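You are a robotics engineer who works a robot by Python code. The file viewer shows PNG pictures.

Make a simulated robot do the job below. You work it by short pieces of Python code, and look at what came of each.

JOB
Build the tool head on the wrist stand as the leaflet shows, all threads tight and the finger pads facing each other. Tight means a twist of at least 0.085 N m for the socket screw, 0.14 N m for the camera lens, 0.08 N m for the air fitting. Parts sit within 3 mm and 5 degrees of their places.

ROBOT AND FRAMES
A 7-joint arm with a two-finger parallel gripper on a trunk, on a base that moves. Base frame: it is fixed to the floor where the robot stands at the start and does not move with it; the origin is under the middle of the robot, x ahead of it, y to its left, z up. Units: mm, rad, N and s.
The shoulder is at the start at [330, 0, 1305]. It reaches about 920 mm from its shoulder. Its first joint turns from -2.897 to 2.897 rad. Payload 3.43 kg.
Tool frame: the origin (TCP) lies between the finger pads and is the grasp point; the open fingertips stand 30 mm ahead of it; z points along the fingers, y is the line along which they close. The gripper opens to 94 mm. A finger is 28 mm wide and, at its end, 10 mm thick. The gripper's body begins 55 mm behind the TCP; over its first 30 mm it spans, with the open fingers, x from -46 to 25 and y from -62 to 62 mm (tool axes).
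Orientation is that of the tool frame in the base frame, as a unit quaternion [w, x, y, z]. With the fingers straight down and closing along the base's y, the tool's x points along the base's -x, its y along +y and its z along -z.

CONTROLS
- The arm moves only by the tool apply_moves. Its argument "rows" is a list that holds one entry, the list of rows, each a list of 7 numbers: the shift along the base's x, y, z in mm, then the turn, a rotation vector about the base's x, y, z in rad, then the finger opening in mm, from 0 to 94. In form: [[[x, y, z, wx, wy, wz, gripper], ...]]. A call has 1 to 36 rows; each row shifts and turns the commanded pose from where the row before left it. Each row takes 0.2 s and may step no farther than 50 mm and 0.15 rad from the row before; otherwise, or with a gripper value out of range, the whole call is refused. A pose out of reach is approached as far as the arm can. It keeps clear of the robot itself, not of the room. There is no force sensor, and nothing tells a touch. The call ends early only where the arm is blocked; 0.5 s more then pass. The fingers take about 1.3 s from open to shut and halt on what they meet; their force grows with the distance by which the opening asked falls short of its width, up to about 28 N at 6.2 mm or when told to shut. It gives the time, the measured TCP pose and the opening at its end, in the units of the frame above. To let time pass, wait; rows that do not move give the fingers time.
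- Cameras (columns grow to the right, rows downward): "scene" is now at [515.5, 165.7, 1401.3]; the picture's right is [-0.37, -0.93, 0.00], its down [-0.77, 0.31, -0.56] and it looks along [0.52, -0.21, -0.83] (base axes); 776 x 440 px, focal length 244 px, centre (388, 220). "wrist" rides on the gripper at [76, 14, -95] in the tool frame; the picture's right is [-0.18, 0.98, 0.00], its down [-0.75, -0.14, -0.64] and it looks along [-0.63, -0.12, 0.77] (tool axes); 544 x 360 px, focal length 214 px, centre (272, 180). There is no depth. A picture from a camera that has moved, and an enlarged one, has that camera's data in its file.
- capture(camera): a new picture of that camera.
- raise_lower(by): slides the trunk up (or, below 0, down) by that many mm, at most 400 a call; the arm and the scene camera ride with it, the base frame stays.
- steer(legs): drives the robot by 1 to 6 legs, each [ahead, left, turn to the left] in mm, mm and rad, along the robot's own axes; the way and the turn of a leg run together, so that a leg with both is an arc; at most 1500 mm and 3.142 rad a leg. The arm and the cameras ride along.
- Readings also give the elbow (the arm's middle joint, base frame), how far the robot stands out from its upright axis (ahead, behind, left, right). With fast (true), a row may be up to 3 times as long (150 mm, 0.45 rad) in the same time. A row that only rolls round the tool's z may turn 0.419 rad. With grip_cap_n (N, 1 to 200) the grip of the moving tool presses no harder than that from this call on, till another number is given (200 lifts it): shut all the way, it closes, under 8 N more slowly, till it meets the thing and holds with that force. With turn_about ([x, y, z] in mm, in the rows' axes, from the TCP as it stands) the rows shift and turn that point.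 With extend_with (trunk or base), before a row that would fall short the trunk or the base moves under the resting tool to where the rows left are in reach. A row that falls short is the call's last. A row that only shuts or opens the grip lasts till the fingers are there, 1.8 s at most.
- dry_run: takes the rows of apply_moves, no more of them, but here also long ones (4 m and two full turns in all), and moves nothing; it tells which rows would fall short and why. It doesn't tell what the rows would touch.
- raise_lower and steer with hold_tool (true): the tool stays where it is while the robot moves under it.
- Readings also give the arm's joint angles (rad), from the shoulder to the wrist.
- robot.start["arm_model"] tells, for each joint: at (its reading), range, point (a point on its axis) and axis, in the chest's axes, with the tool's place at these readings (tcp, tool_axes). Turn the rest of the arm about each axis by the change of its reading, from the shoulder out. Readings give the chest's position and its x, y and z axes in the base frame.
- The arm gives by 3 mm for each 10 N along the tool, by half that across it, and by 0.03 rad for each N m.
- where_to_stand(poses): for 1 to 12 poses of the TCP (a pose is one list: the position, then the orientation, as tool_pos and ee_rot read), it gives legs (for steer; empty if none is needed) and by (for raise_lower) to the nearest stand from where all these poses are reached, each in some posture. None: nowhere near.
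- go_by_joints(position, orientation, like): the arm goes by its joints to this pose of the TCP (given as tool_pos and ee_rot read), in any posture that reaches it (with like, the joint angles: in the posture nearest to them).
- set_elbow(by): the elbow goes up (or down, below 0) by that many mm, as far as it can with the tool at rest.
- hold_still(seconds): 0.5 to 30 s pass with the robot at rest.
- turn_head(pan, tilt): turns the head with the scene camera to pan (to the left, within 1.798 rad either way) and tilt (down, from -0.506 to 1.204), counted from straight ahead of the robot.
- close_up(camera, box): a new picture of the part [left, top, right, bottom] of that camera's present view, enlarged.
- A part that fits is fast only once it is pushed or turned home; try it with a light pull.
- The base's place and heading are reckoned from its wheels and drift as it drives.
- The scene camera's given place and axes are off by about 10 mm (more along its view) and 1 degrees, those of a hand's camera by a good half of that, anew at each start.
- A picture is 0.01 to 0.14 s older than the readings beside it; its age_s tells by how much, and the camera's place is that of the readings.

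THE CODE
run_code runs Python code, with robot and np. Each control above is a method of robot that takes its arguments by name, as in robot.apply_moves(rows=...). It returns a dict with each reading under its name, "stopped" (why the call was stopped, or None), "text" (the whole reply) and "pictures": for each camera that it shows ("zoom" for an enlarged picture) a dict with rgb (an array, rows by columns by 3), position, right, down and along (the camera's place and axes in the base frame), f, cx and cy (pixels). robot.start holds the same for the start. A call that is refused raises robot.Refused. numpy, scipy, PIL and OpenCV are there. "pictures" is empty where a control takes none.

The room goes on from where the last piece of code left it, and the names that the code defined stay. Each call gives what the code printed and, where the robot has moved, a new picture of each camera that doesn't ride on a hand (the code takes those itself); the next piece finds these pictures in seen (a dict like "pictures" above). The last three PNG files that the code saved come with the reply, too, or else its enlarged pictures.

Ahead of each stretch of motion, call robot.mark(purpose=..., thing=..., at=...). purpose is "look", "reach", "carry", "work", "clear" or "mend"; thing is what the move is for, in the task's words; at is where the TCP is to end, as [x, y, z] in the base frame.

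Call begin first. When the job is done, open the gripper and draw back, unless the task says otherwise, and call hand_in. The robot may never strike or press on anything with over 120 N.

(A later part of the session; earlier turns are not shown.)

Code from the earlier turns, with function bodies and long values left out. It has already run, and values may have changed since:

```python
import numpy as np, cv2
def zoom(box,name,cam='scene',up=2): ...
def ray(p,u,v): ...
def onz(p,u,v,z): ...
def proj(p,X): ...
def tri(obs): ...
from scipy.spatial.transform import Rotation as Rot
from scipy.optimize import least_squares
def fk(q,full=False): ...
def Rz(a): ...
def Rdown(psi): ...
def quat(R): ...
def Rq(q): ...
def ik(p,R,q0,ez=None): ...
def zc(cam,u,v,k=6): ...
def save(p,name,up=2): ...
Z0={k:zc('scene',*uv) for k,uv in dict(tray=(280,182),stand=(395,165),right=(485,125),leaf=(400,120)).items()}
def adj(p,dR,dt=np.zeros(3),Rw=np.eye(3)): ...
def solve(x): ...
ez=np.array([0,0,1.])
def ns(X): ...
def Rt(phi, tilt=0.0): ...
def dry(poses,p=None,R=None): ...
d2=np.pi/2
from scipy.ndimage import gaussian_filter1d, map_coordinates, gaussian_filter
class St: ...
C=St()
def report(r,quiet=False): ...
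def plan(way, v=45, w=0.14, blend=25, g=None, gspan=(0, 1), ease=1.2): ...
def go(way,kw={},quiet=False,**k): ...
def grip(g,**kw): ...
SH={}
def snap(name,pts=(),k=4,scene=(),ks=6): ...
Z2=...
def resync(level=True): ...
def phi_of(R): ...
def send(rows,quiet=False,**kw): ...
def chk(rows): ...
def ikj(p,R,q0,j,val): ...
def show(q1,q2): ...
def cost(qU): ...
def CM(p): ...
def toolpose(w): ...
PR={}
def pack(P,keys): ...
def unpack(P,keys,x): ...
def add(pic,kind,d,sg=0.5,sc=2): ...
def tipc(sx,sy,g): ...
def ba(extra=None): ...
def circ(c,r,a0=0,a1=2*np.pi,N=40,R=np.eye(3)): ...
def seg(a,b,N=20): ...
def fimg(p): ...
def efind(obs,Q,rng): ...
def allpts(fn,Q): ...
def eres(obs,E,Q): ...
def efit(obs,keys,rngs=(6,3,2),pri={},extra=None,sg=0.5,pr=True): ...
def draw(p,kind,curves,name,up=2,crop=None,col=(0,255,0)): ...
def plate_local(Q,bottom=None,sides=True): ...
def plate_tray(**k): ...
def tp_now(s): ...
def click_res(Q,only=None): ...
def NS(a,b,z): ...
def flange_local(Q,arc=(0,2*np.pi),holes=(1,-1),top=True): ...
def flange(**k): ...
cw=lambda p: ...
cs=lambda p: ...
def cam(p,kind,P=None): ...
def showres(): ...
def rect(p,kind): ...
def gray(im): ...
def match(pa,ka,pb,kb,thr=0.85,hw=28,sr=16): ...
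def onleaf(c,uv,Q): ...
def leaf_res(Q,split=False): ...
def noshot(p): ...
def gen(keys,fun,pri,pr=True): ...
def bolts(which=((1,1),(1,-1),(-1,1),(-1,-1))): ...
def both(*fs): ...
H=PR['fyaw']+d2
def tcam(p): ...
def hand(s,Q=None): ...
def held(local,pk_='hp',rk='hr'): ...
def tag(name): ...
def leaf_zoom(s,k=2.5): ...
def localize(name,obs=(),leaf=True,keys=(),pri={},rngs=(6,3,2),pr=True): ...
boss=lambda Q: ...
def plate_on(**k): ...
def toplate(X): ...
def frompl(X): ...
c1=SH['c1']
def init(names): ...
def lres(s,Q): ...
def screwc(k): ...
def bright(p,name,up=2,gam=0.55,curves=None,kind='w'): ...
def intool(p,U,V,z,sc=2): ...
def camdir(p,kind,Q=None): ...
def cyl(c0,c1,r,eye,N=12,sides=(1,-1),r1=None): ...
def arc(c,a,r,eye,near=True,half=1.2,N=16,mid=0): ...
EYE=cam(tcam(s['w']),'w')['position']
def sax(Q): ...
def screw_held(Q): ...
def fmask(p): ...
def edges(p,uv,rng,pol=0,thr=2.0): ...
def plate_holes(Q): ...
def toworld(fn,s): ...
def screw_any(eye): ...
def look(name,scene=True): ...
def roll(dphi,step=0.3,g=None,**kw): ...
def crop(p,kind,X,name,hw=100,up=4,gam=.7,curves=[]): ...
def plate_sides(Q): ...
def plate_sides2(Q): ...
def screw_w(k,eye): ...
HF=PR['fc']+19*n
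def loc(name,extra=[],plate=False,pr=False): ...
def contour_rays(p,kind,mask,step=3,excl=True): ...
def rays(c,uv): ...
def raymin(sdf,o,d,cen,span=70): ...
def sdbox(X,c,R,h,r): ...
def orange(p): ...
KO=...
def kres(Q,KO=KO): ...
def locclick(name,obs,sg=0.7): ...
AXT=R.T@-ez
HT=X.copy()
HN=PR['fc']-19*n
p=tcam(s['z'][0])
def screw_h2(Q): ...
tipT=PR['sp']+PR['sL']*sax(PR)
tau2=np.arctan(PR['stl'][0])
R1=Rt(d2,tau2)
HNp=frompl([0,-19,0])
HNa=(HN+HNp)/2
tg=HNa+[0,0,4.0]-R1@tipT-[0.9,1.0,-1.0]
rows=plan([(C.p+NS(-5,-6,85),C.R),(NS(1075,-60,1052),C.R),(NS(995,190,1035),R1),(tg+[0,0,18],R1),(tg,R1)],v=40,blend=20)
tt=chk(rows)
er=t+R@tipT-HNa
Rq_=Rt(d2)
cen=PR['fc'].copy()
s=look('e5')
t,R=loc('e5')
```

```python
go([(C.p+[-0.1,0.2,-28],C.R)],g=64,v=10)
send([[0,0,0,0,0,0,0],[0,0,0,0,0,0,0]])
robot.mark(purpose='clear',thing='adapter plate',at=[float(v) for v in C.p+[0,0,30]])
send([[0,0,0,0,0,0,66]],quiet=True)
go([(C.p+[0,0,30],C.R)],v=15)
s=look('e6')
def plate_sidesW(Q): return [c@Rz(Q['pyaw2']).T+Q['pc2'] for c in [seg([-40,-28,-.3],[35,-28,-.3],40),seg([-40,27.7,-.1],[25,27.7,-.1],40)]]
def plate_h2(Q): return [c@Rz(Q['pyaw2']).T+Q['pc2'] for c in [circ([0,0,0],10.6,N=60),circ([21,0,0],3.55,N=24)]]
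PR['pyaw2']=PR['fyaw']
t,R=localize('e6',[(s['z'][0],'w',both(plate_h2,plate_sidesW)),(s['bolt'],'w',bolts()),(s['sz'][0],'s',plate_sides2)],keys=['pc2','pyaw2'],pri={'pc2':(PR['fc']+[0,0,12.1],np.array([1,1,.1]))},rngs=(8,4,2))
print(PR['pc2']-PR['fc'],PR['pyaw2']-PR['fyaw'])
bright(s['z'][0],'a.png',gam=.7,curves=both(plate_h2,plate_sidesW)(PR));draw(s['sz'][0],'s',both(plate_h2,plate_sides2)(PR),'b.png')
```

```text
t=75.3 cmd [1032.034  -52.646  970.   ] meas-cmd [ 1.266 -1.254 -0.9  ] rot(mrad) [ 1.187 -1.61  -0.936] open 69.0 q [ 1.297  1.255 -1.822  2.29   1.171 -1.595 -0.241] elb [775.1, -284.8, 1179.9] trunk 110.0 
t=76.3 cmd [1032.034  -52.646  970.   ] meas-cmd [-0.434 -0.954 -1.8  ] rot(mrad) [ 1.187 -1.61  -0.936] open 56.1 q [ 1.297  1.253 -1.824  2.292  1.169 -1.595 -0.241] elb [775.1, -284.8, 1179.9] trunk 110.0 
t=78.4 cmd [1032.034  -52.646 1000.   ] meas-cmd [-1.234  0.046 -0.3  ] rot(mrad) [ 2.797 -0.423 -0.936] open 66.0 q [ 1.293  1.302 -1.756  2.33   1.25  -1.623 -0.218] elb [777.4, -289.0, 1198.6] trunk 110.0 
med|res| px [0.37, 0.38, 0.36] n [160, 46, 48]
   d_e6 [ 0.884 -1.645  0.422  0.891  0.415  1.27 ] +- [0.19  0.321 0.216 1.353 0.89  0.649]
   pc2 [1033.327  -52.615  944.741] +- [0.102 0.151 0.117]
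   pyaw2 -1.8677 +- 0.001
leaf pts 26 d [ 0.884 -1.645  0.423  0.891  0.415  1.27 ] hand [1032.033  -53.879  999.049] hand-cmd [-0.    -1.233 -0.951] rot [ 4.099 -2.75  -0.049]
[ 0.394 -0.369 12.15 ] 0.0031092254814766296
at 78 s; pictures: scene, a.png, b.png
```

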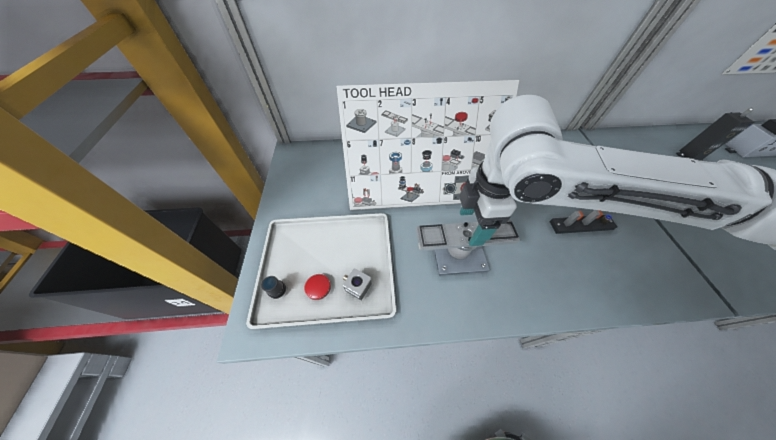

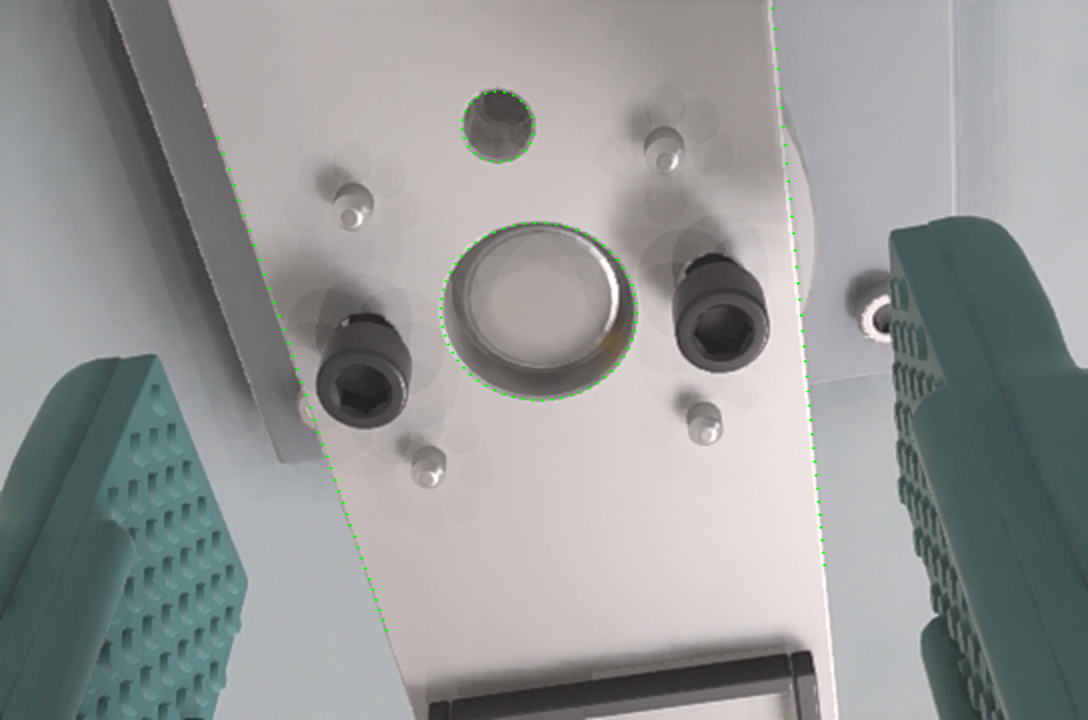

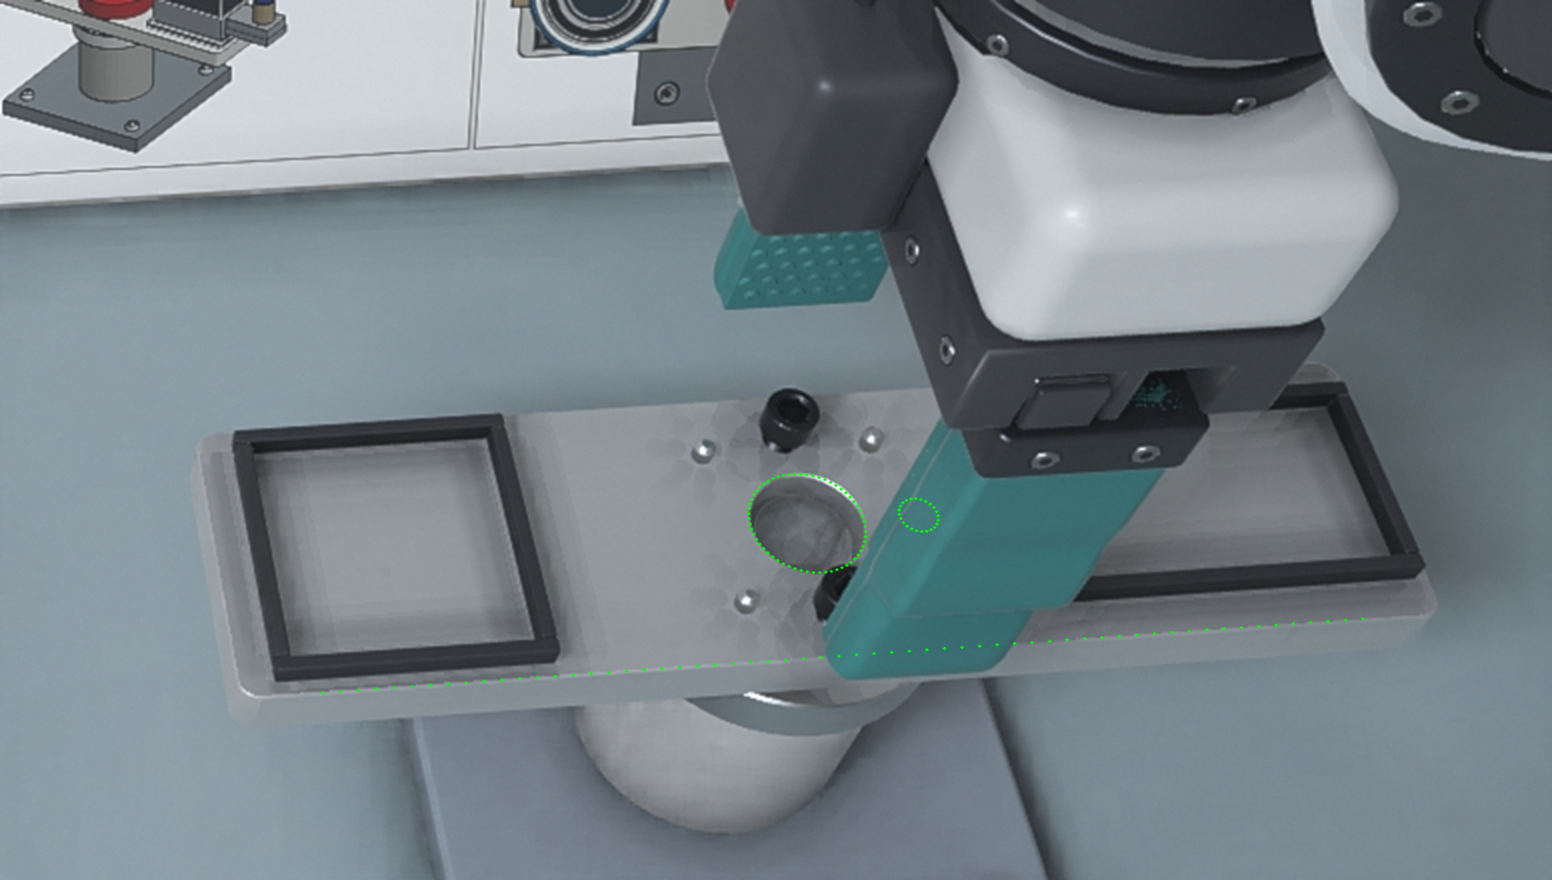

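```python
def hexc(c,rad,ang,N=5):
    V=[c+rad*np.array([np.cos(ang+k*np.pi/3),np.sin(ang+k*np.pi/3),0]) for k in range(7)]
    return [seg(V[k]*.82+V[k+1]*.18,V[k]*.18+V[k+1]*.82,N) for k in range(6)]
def socket(k,eye):
    def f(Q):
        c=Q[k];return hexc(c,Q['hexR'],Q[k+'a'])+[arc(c-0.45*ez,-ez,4.85,eye,False,1.4,16)]
    return f
PR.update(hexR=3.3,sF=HF+[0,0,10],sN=HN+[0,0,10.2])
def hexangle(p,c,rad=3.2):
    # darkness of the socket as a function of angle -> sixfold phase
    cm=cam(p,'w');im=fimg(p).mean(2);a=np.linspace(0,2*np.pi,120,endpoint=False);v=0
    for r in (rad-0.45,rad-0.3,rad-0.15):
        uv=proj(cm,c+r*np.stack([np.cos(a),np.sin(a),0*a],1));v=v+map_coordinates(im,[uv[:,1]-.5,uv[:,0]-.5],order=1)
    z=(-np.log(v)*np.exp(6j*a)).sum();return np.angle(z)/6,abs(z)
def meas_screw(s,k,pic=None,pr=True,fixR=False):
    p=pic or zc('wrist',*proj(cam(s['w'],'w'),PR[k]),6);p['shot']=s['w']['shot'];eye=cam(p,'w')['position'];base=HF if k=='sF' else HN
    def outer(Q): return [arc(Q[k]-0.45*ez,-ez,4.85,eye,False,1.5,24)]+cyl(Q[k]-1*ez,Q[k]-4*ez,4.85,eye,5)
    pri={k:(np.r_[base[:2],PR[k][2]],np.array([.1,.1,3]))}
    efit([(p,'w',outer)],[k],pri=pri,rngs=(10,4),pr=False,sg=2)
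    PR[k+'a'],st=hexangle(p,PR[k])
    efit([(p,'w',socket(k,eye))],[k,k+'a']+([] if fixR else ['hexR']),pri=pri,rngs=(4,3),pr=False,sg=2)
    print(k,PR[k]-base,'hex angle deg',np.degrees(PR[k+'a']-H)%60,'R',PR['hexR'],st);return p,eye
pF,eye=meas_screw(s,'sF');pN,_=meas_screw(s,'sN')
bright(pF,'a.png',gam=.5,curves=socket('sF',eye)(PR));bright(pN,'b.png',gam=.5,curves=socket('sN',eye)(PR))
```

```text
sF [ 0.221 -0.034 10.066] hex angle deg 36.01074796111834 R 3.5288896763909756 3.767163008358381
sN [ 0.284 -0.01   9.92 ] hex angle deg 51.536365500237586 R 3.6561092892171017 4.390045636590694
at 78 s; pictures: a.png, b.png
```

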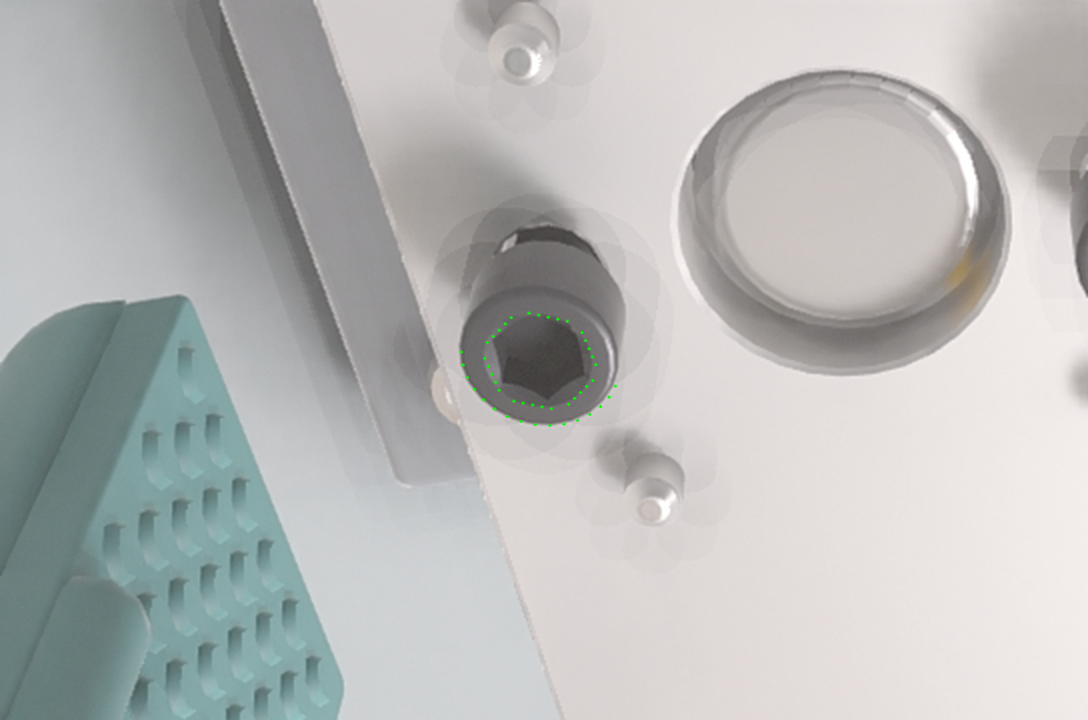

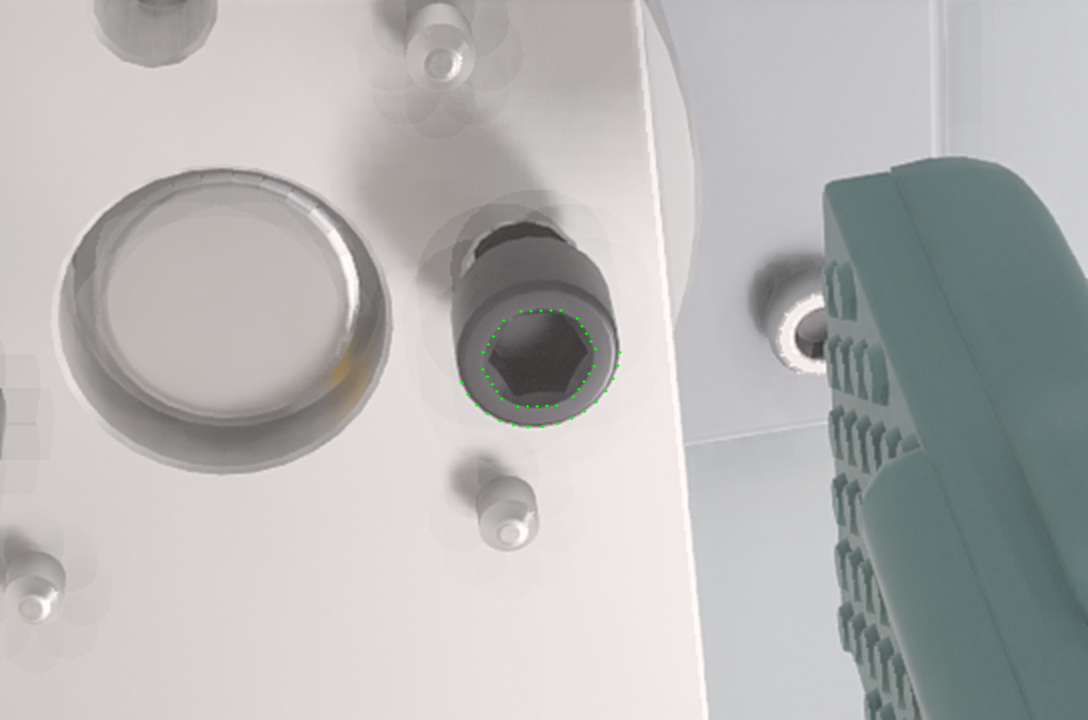

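```python
def hexfrom(p,z,pts):
    X=np.array([onz(cam(p,'w'),u/2,v/2,z) for u,v in pts])[:,:2]
    best=None
    for a0 in np.radians(np.arange(0,60,10)):
        def f(x):
            d=X-x[:2];a=np.arctan2(d[:,1],d[:,0]);k=np.round((a-x[2])/(np.pi/3));V=x[3]*np.stack([np.cos(x[2]+k*np.pi/3),np.sin(x[2]+k*np.pi/3)],1);return np.r_[(d-V).ravel(),0.5*(x[3]-3.1)]
        base=HF if np.linalg.norm(X.mean(0)-HF[:2])<8 else HN
        r=least_squares(f,np.r_[base[:2],a0,3.1])
        if best is None or r.cost<best.cost: best=r
    x=best.x;print('centre',x[:2]-base[:2],'corner angle deg (from n)',np.degrees(x[2]-H)%60,'R',x[3],'res',np.abs(best.fun).max());return x[2]
aF=hexfrom(pF,954.3,[(498,347),(503,382),(547,399),(584,371)]);aN=hexfrom(pN,954.3,[(490,361),(512,396),(565,392),(589,352)])
KC=PR['kc'].copy();phiK=PR['kr'][2]-H
GK=KC+[0,0,17];print(GK)
robot.mark(purpose='reach',thing='hex key',at=[float(v) for v in GK])
rows=plan([(C.p+NS(10,-40,45),Rt(1.35)),(GK+NS(-20,50,85),Rt(0.3)),(GK+NS(0,0,55),Rt(phiK))],v=42,g=40)
tt=chk(rows);print(tt)
if tt.startswith('every'):
    send(rows)
    s=snap('f0',pts=[KC+NS(-10,0,-10),PR['kh_hole']],k=2.5,scene=[KC]);s['rack']=zc('wrist',272,50,1.8);s['sh']=zc('wrist',*proj(cam(s['w'],'w'),PR['kh_hole']+[0,0,15]),6);tag('f0');tp_now(s)
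    save(s['w'],'a.png');bright(s['z'][0],'b.png',gam=.8,curves=[PR['kh_hole'][None]]);draw(s['rack'],'w',[np.array([PR[k] for k in ('rkR','rkL','fit_top','f2_top','f1_top')])],'c.png')
```

```text
centre [ 0.398 -0.02 ] corner angle deg (from n) 27.932361750348036 R 2.789961315451864 res 0.2574065504652898
centre [ 0.278 -0.038] corner angle deg (from n) 54.56487773967916 R 2.983652829437767 res 0.1285667622840272
[1100.412 -376.714  991.164]
every row is in reach
t=81.8 cmd [1100.412 -376.714 1046.164] meas-cmd [ 1.088 -0.286  0.236] rot(mrad) [-2.595 -3.644  4.941] open 45.1 q [ 1.353  1.381 -1.484  1.461  1.37  -1.632  0.4  ] elb [761.9, -306.7, 1235.9] trunk 110.0 
hand-cmd [-0.497  0.801 -1.899] rot mrad [-2.433 -4.777  4.255]
at 82 s; pictures: scene, a.png, b.png, c.png
```

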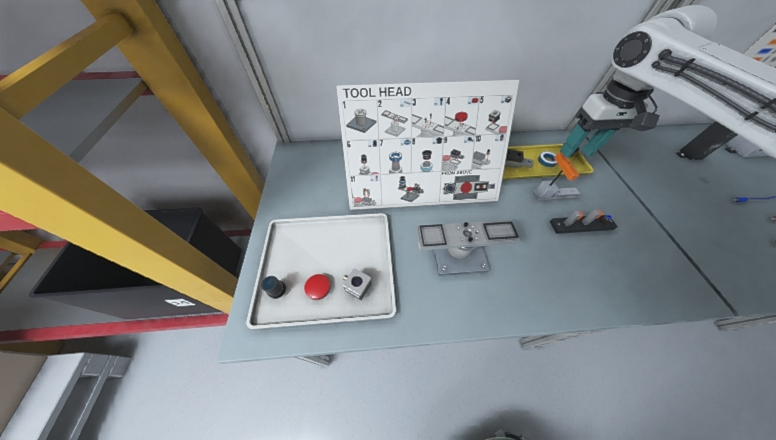

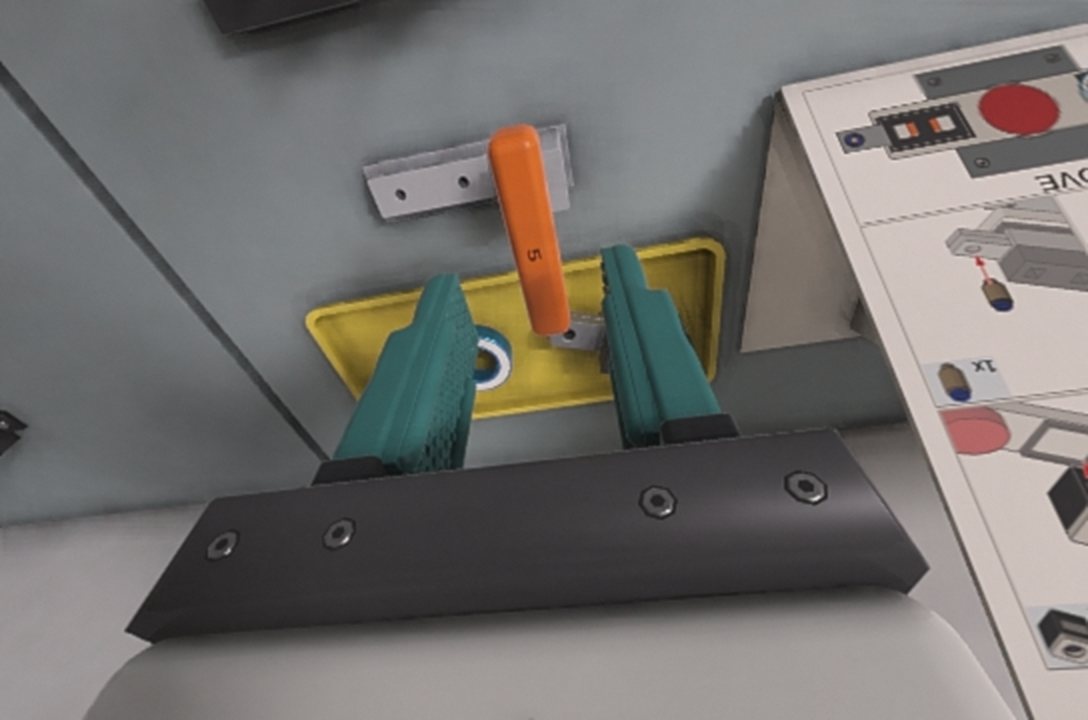

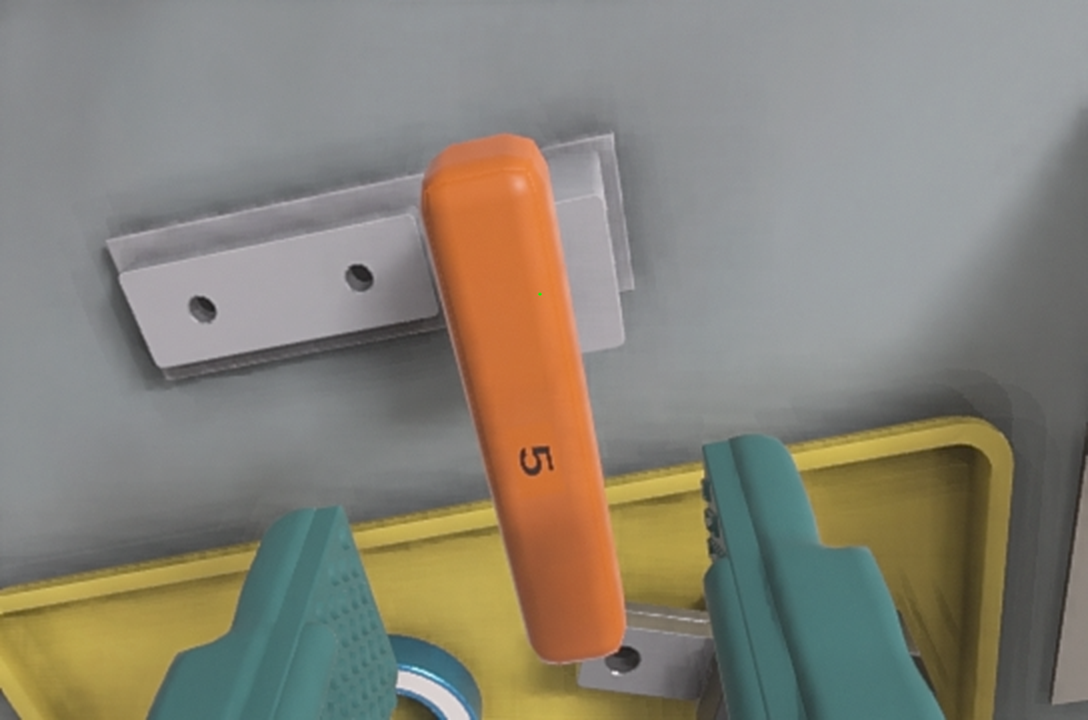

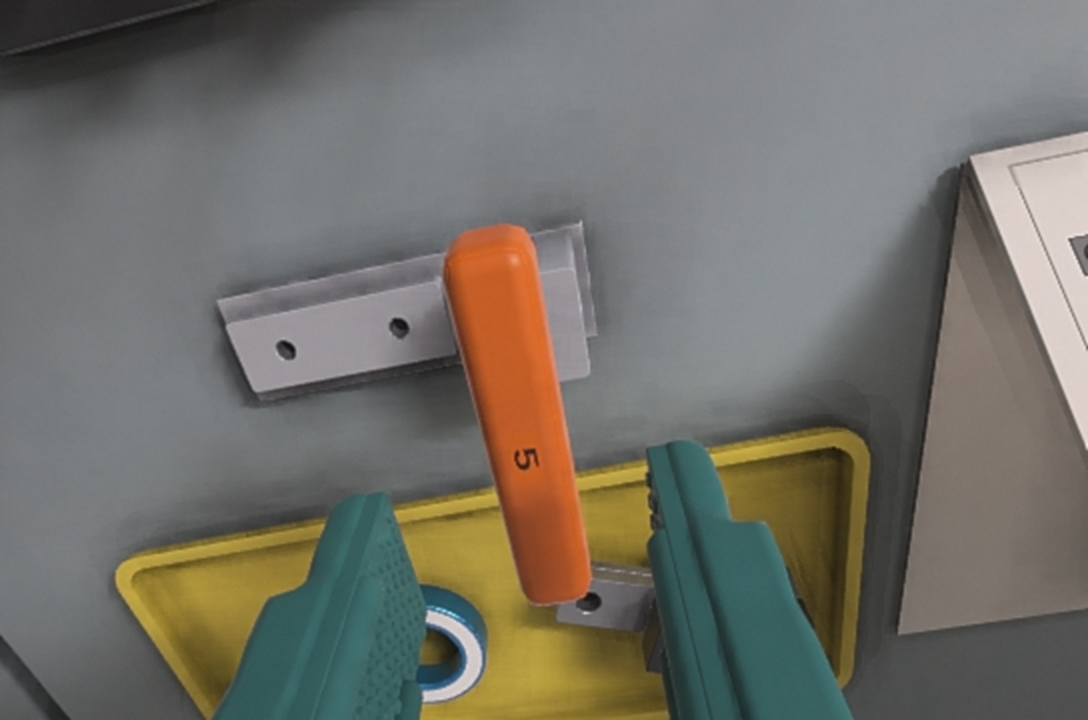

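```python
t,R=localize('f0')
PR['hh']=np.array([0,0,872.])
KO2=KO[:3]+[(s['z'][0],'w',contour_rays(s['z'][0],'w',orange(s['z'][0])))]+KO[3:]
s_=gen(['kc','kr','kh','krad'],lambda Q:kres(Q,KO2),{});print(np.median(abs(s_.fun)));KC=PR['kc'].copy();print(R.T@(KC-t))
# shaft width from several sides
PR.update(shw=2.6,sho=np.zeros(3))
def shaft(p,kind,z0,z1):
    def f(Q):
        a=PR['kh_hole']+Q['sho'];b=KC+Q['sho'];P=lambda z:a+(b-a)*(z-a[2])/(b[2]-a[2])
        return cyl(P(z0),P(z1),Q['shw'],cam(p,kind)['position'],25)
    return f
for p,kind,z0,z1 in [(Z0['right'],'s0',922,940),(c1['sr'],'s',912,940),(Z2['right'],'s',912,940),(SH['c6']['w'],'w',915,950),(SH['e1']['sz'][0],'s',912,935)]:
    PR['sho']=np.zeros(3);efit([(p,kind,shaft(p,kind,z0,z1))],['shw','sho'],pri={'sho':(np.zeros(3),1.)},rngs=(3,2),pr=False)
    v=cam(p,kind)['position']-KC;print('azimuth from handle',round(np.degrees(np.arctan2(v[1],v[0])-PR['kr'][2])%60,1),'width',2*PR['shw'],PR['sho'])
crop(c1['sr'],'s',PR['kh_hole']+[0,0,20],'a.png',hw=50,up=8,gam=.45)
```

```text
leaf pts 5 d [ 0.617 -0.015  0.34   0.304 -1.161 -0.737] hand [1100.615 -375.949 1044.673] hand-cmd [ 0.203  0.765 -1.491] rot [-2.134 -5.938  3.516]
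   kc [1100.074 -376.173  974.506] +- [0.057 0.049 0.048]
   kr [-0.001  0.004 -0.298] +- [0.009 0.003 0.001]
   kh [41.554  8.582 10.121] +- [0.107 0.065 0.093]
   krad 4.542 +- 0.228
0.3521652452484558
[ 0.89  -0.359 70.162]
azimuth from handle 33.3 width 4.7362374120805235 [ 0.055  0.058 -0.   ]
azimuth from handle 10.7 width 5.079964446189534 [-0.001 -0.     0.   ]
azimuth from handle 10.7 width 5.254858182400282 [-0.07  -0.031  0.   ]
azimuth from handle 44.3 width 4.770269524837213 [-0.249  0.012 -0.001]
azimuth from handle 10.7 width 5.044741521898906 [-0.071 -0.031  0.   ]
at 82 s; pictures: a.png
```

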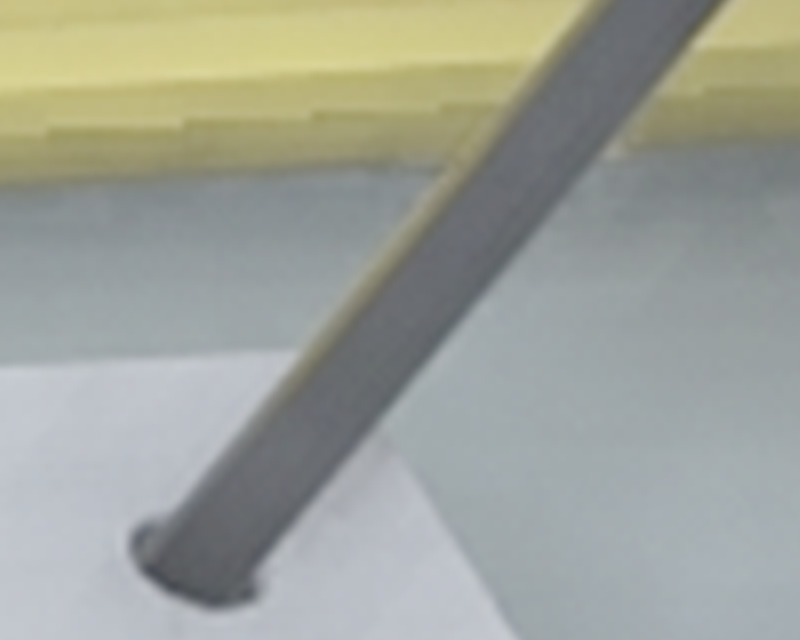

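```python
Rk=Rt(PR['kr'][2]-H);tg=KC+[0,0,21]-(t-s['cp'])
go([(np.r_[tg[:2],1015],Rk),(tg,Rk)],g=28,v=18,blend=8,gspan=(0,.5))
s=snap('f1',pts=[(265,140)],k=2.2,scene=[KC]);s['leaf']=zc('wrist',470,70,2.5);tag('f1');t,R=localize('f1')
def fit_handle(s,p,tilt=0.002):
    q=tcam(p);uv=contour_rays(p,'w',orange(p),step=2)
    def f(Q):
        R=Rot.from_rotvec(Q['hkr']).as_matrix()
        return raymin(lambda X:sdbox(X,Q['hk'],R,PR['kh'],PR['krad']),*rays(cam(q,'w'),uv),Q['hk'])/0.3
    r=gen(['hk','hkr'],f,{'hkr':(np.zeros(3),np.array([tilt,0.05,0.05]))});print('med',np.median(abs(r.fun))*.3,len(uv))
PR['hk']=R.T@(KC-t);PR['hkr']=np.zeros(3);print('expected',PR['hk']);fit_handle(s,s['z'][0])
save(s['z'][0],'a.png')
```

```text
t=83.0 cmd [1099.871 -376.938  996.997] meas-cmd [-0.471  0.638 -1.497] rot(mrad) [-0.297 -1.978 -1.401] open 27.9 q [ 1.347  1.307 -1.524  1.426  1.304 -1.576  0.368] elb [762.5, -298.4, 1208.4] trunk 110.0 
leaf pts 11 d [-0.084  0.96   0.115  0.57  -0.094  0.391] hand [1099.346 -375.82   994.985] hand-cmd [-0.525  1.119 -2.012] rot [-0.279 -3.025 -0.555]
expected [-0.738 -0.136 20.481]
   hk [-1.258 -0.117 22.215] +- [0.119 0.047 0.301]
   hkr [ 0.002 -0.03  -0.006] +- [0.004 0.007 0.001]
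med 0.16427795463486738 312
at 83 s; pictures: scene, a.png
```

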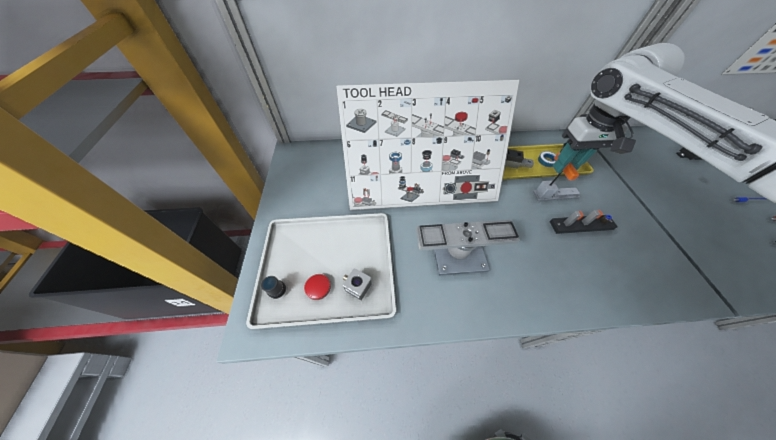

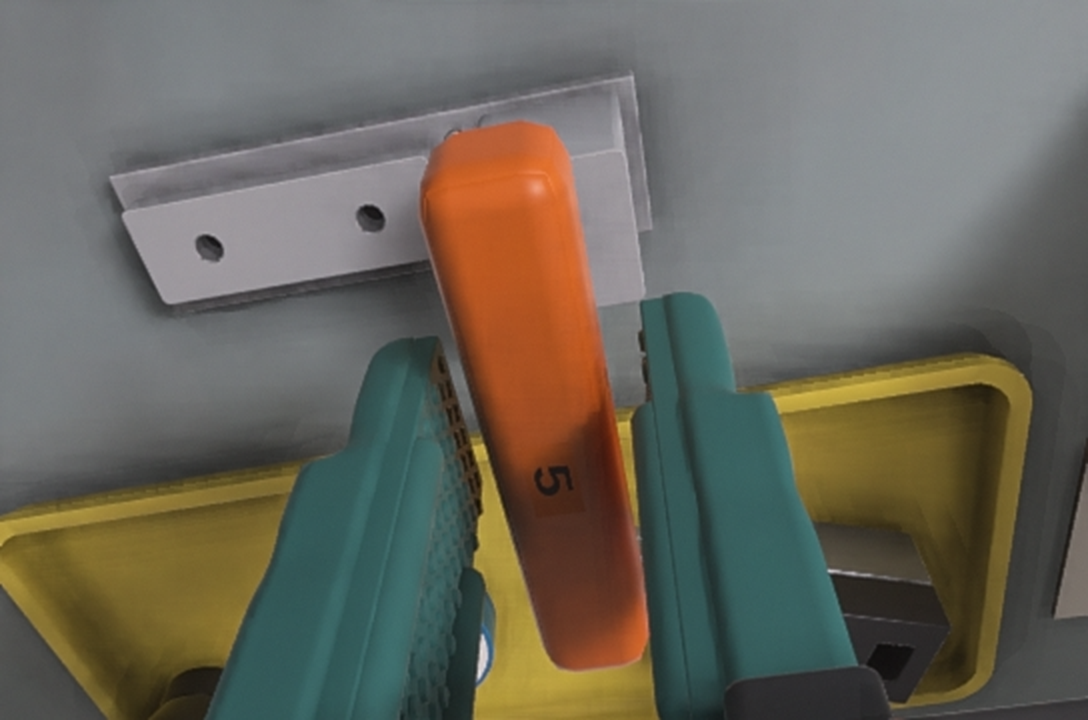

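```python
d=C.R@[-0.6,-0.1,0]
send([list(d)+[0,0,0,22],[0,0,0,0,0,0,0],[0,0,0,0,0,0,0]])
robot.mark(purpose='carry',thing='hex key to the far screw',at=[1051,-58,1090])
s=snap('f2',pts=[(265,140)],k=2.2,scene=[KC+[0,0,-40]]);s['leaf']=zc('wrist',470,70,2.5);tag('f2');t,R=localize('f2');KEYHAND=(t.copy(),R.copy(),C.p.copy(),C.R.copy())
go([(C.p+[0,0,66],C.R)],v=16)
s=snap('f3',pts=[(265,140)],k=2.2,scene=[KC+[0,0,-10]]);s['leaf']=zc('wrist',470,80,2.5);tag('f3');t,R=localize('f3')
save(s['z'][0],'a.png');save(s['sz'][0],'b.png')
```

```text
t=84.6 cmd [1100.416 -377.21   996.997] meas-cmd [-1.416 -0.99  -0.697] rot(mrad) [-0.297 -1.978 -1.401] open 17.0 q [ 1.349  1.323 -1.541  1.422  1.321 -1.56   0.368] elb [765.5, -300.1, 1212.7] trunk 110.0 
leaf pts 0 d [0. 0. 0. 0. 0. 0.] hand [1100.116 -376.966  995.441] hand-cmd [-0.3    0.244 -1.556] rot [-2.804 -4.153  1.686]
t=86.3 cmd [1100.416 -377.21  1062.997] meas-cmd [ 1.384 -0.19  -1.197] rot(mrad) [ 1.681 -2.274 -1.401] open 17.0 q [ 1.354  1.403 -1.468  1.464  1.393 -1.651  0.391] elb [764.6, -307.7, 1246.3] trunk 110.0 
leaf pts 27 d [ 0.275  2.179 -1.053 -1.056 -0.519 -0.932] hand [1099.698 -376.722 1062.009] hand-cmd [-0.718  0.488 -0.989] rot [-2.006 -2.161 -1.288]
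at 86 s; pictures: scene, a.png, b.png
```

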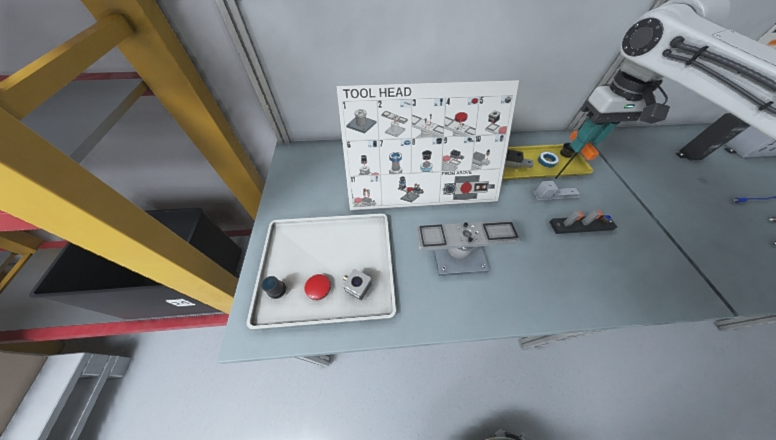

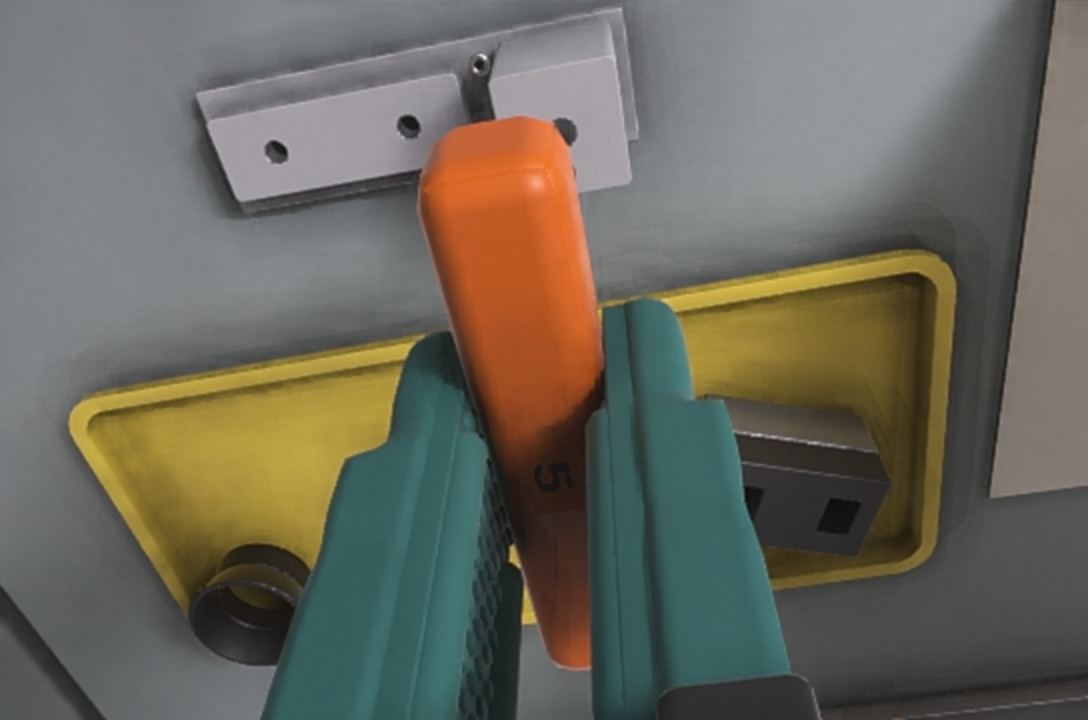

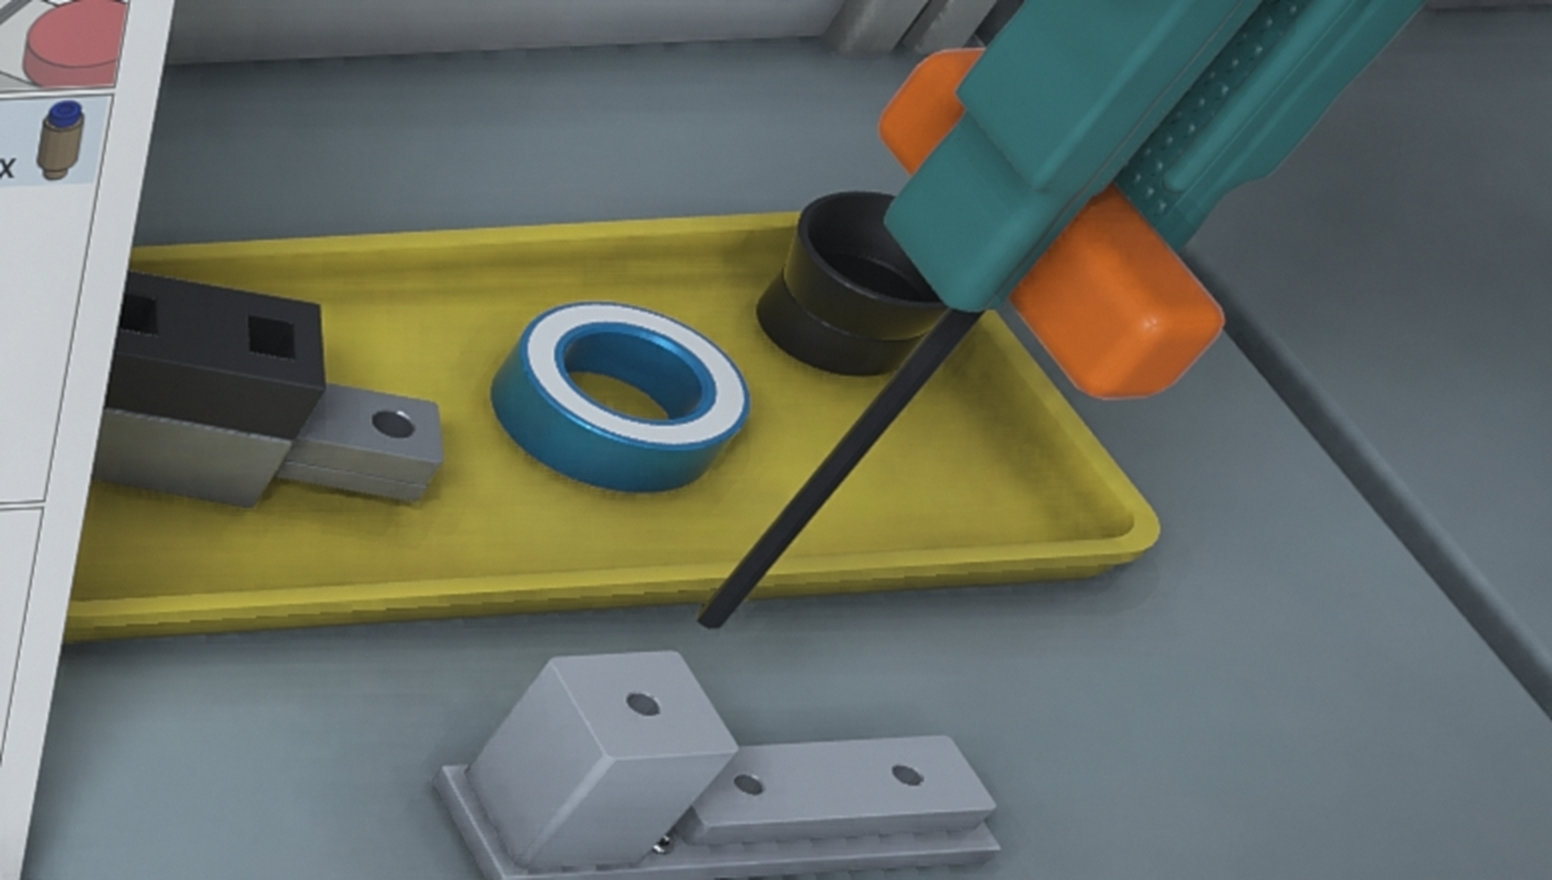

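```python
o,d=ray(cam(s['sz'][0],'s'),712/2,620/2);o=R.T@(o-t);d=R.T@d;k=-(o[:2]@d[:2])/(d[:2]@d[:2]);KT=o+k*d;print(KT)
KT=np.array([0,0,KT[2]])
def lookK(name):
    s=snap(name,pts=[PR['fc']+[0,0,12]],k=3.5,scene=[PR['fc']+[0,0,45]]);s['bolt']=zc('wrist',272,70,1.7);tag(name);return s
top=HF+[0,0,10]
rows=plan([(NS(1120,10,1105),Rt(0.15)),(NS(1050,140,1130),Rt(0.6)),(top+[0,0,KT[2]+25],Rt(1.1))],v=40)
tt=chk(rows);print(tt)
if tt.startswith('every'):
    send(rows);s=lookK('g0');save(s['w'],'a.png');bright(s['z'][0],'b.png',gam=.7,curves=plate_holes(PR));save(s['sz'][0],'c.png')
```

```text
[ -0.446   0.384 131.232]
every row is in reach
t=88.9 cmd [1051.085  -57.862 1110.932] meas-cmd [-1.485  0.162 -3.332] rot(mrad) [8.146 1.273 1.18 ] open 17.0 q [ 1.243  1.477 -1.489  2.313  1.56  -1.689  0.265] elb [800.6, -295.1, 1274.0] trunk 110.0
at 89 s; pictures: scene, a.png, b.png, c.png
```

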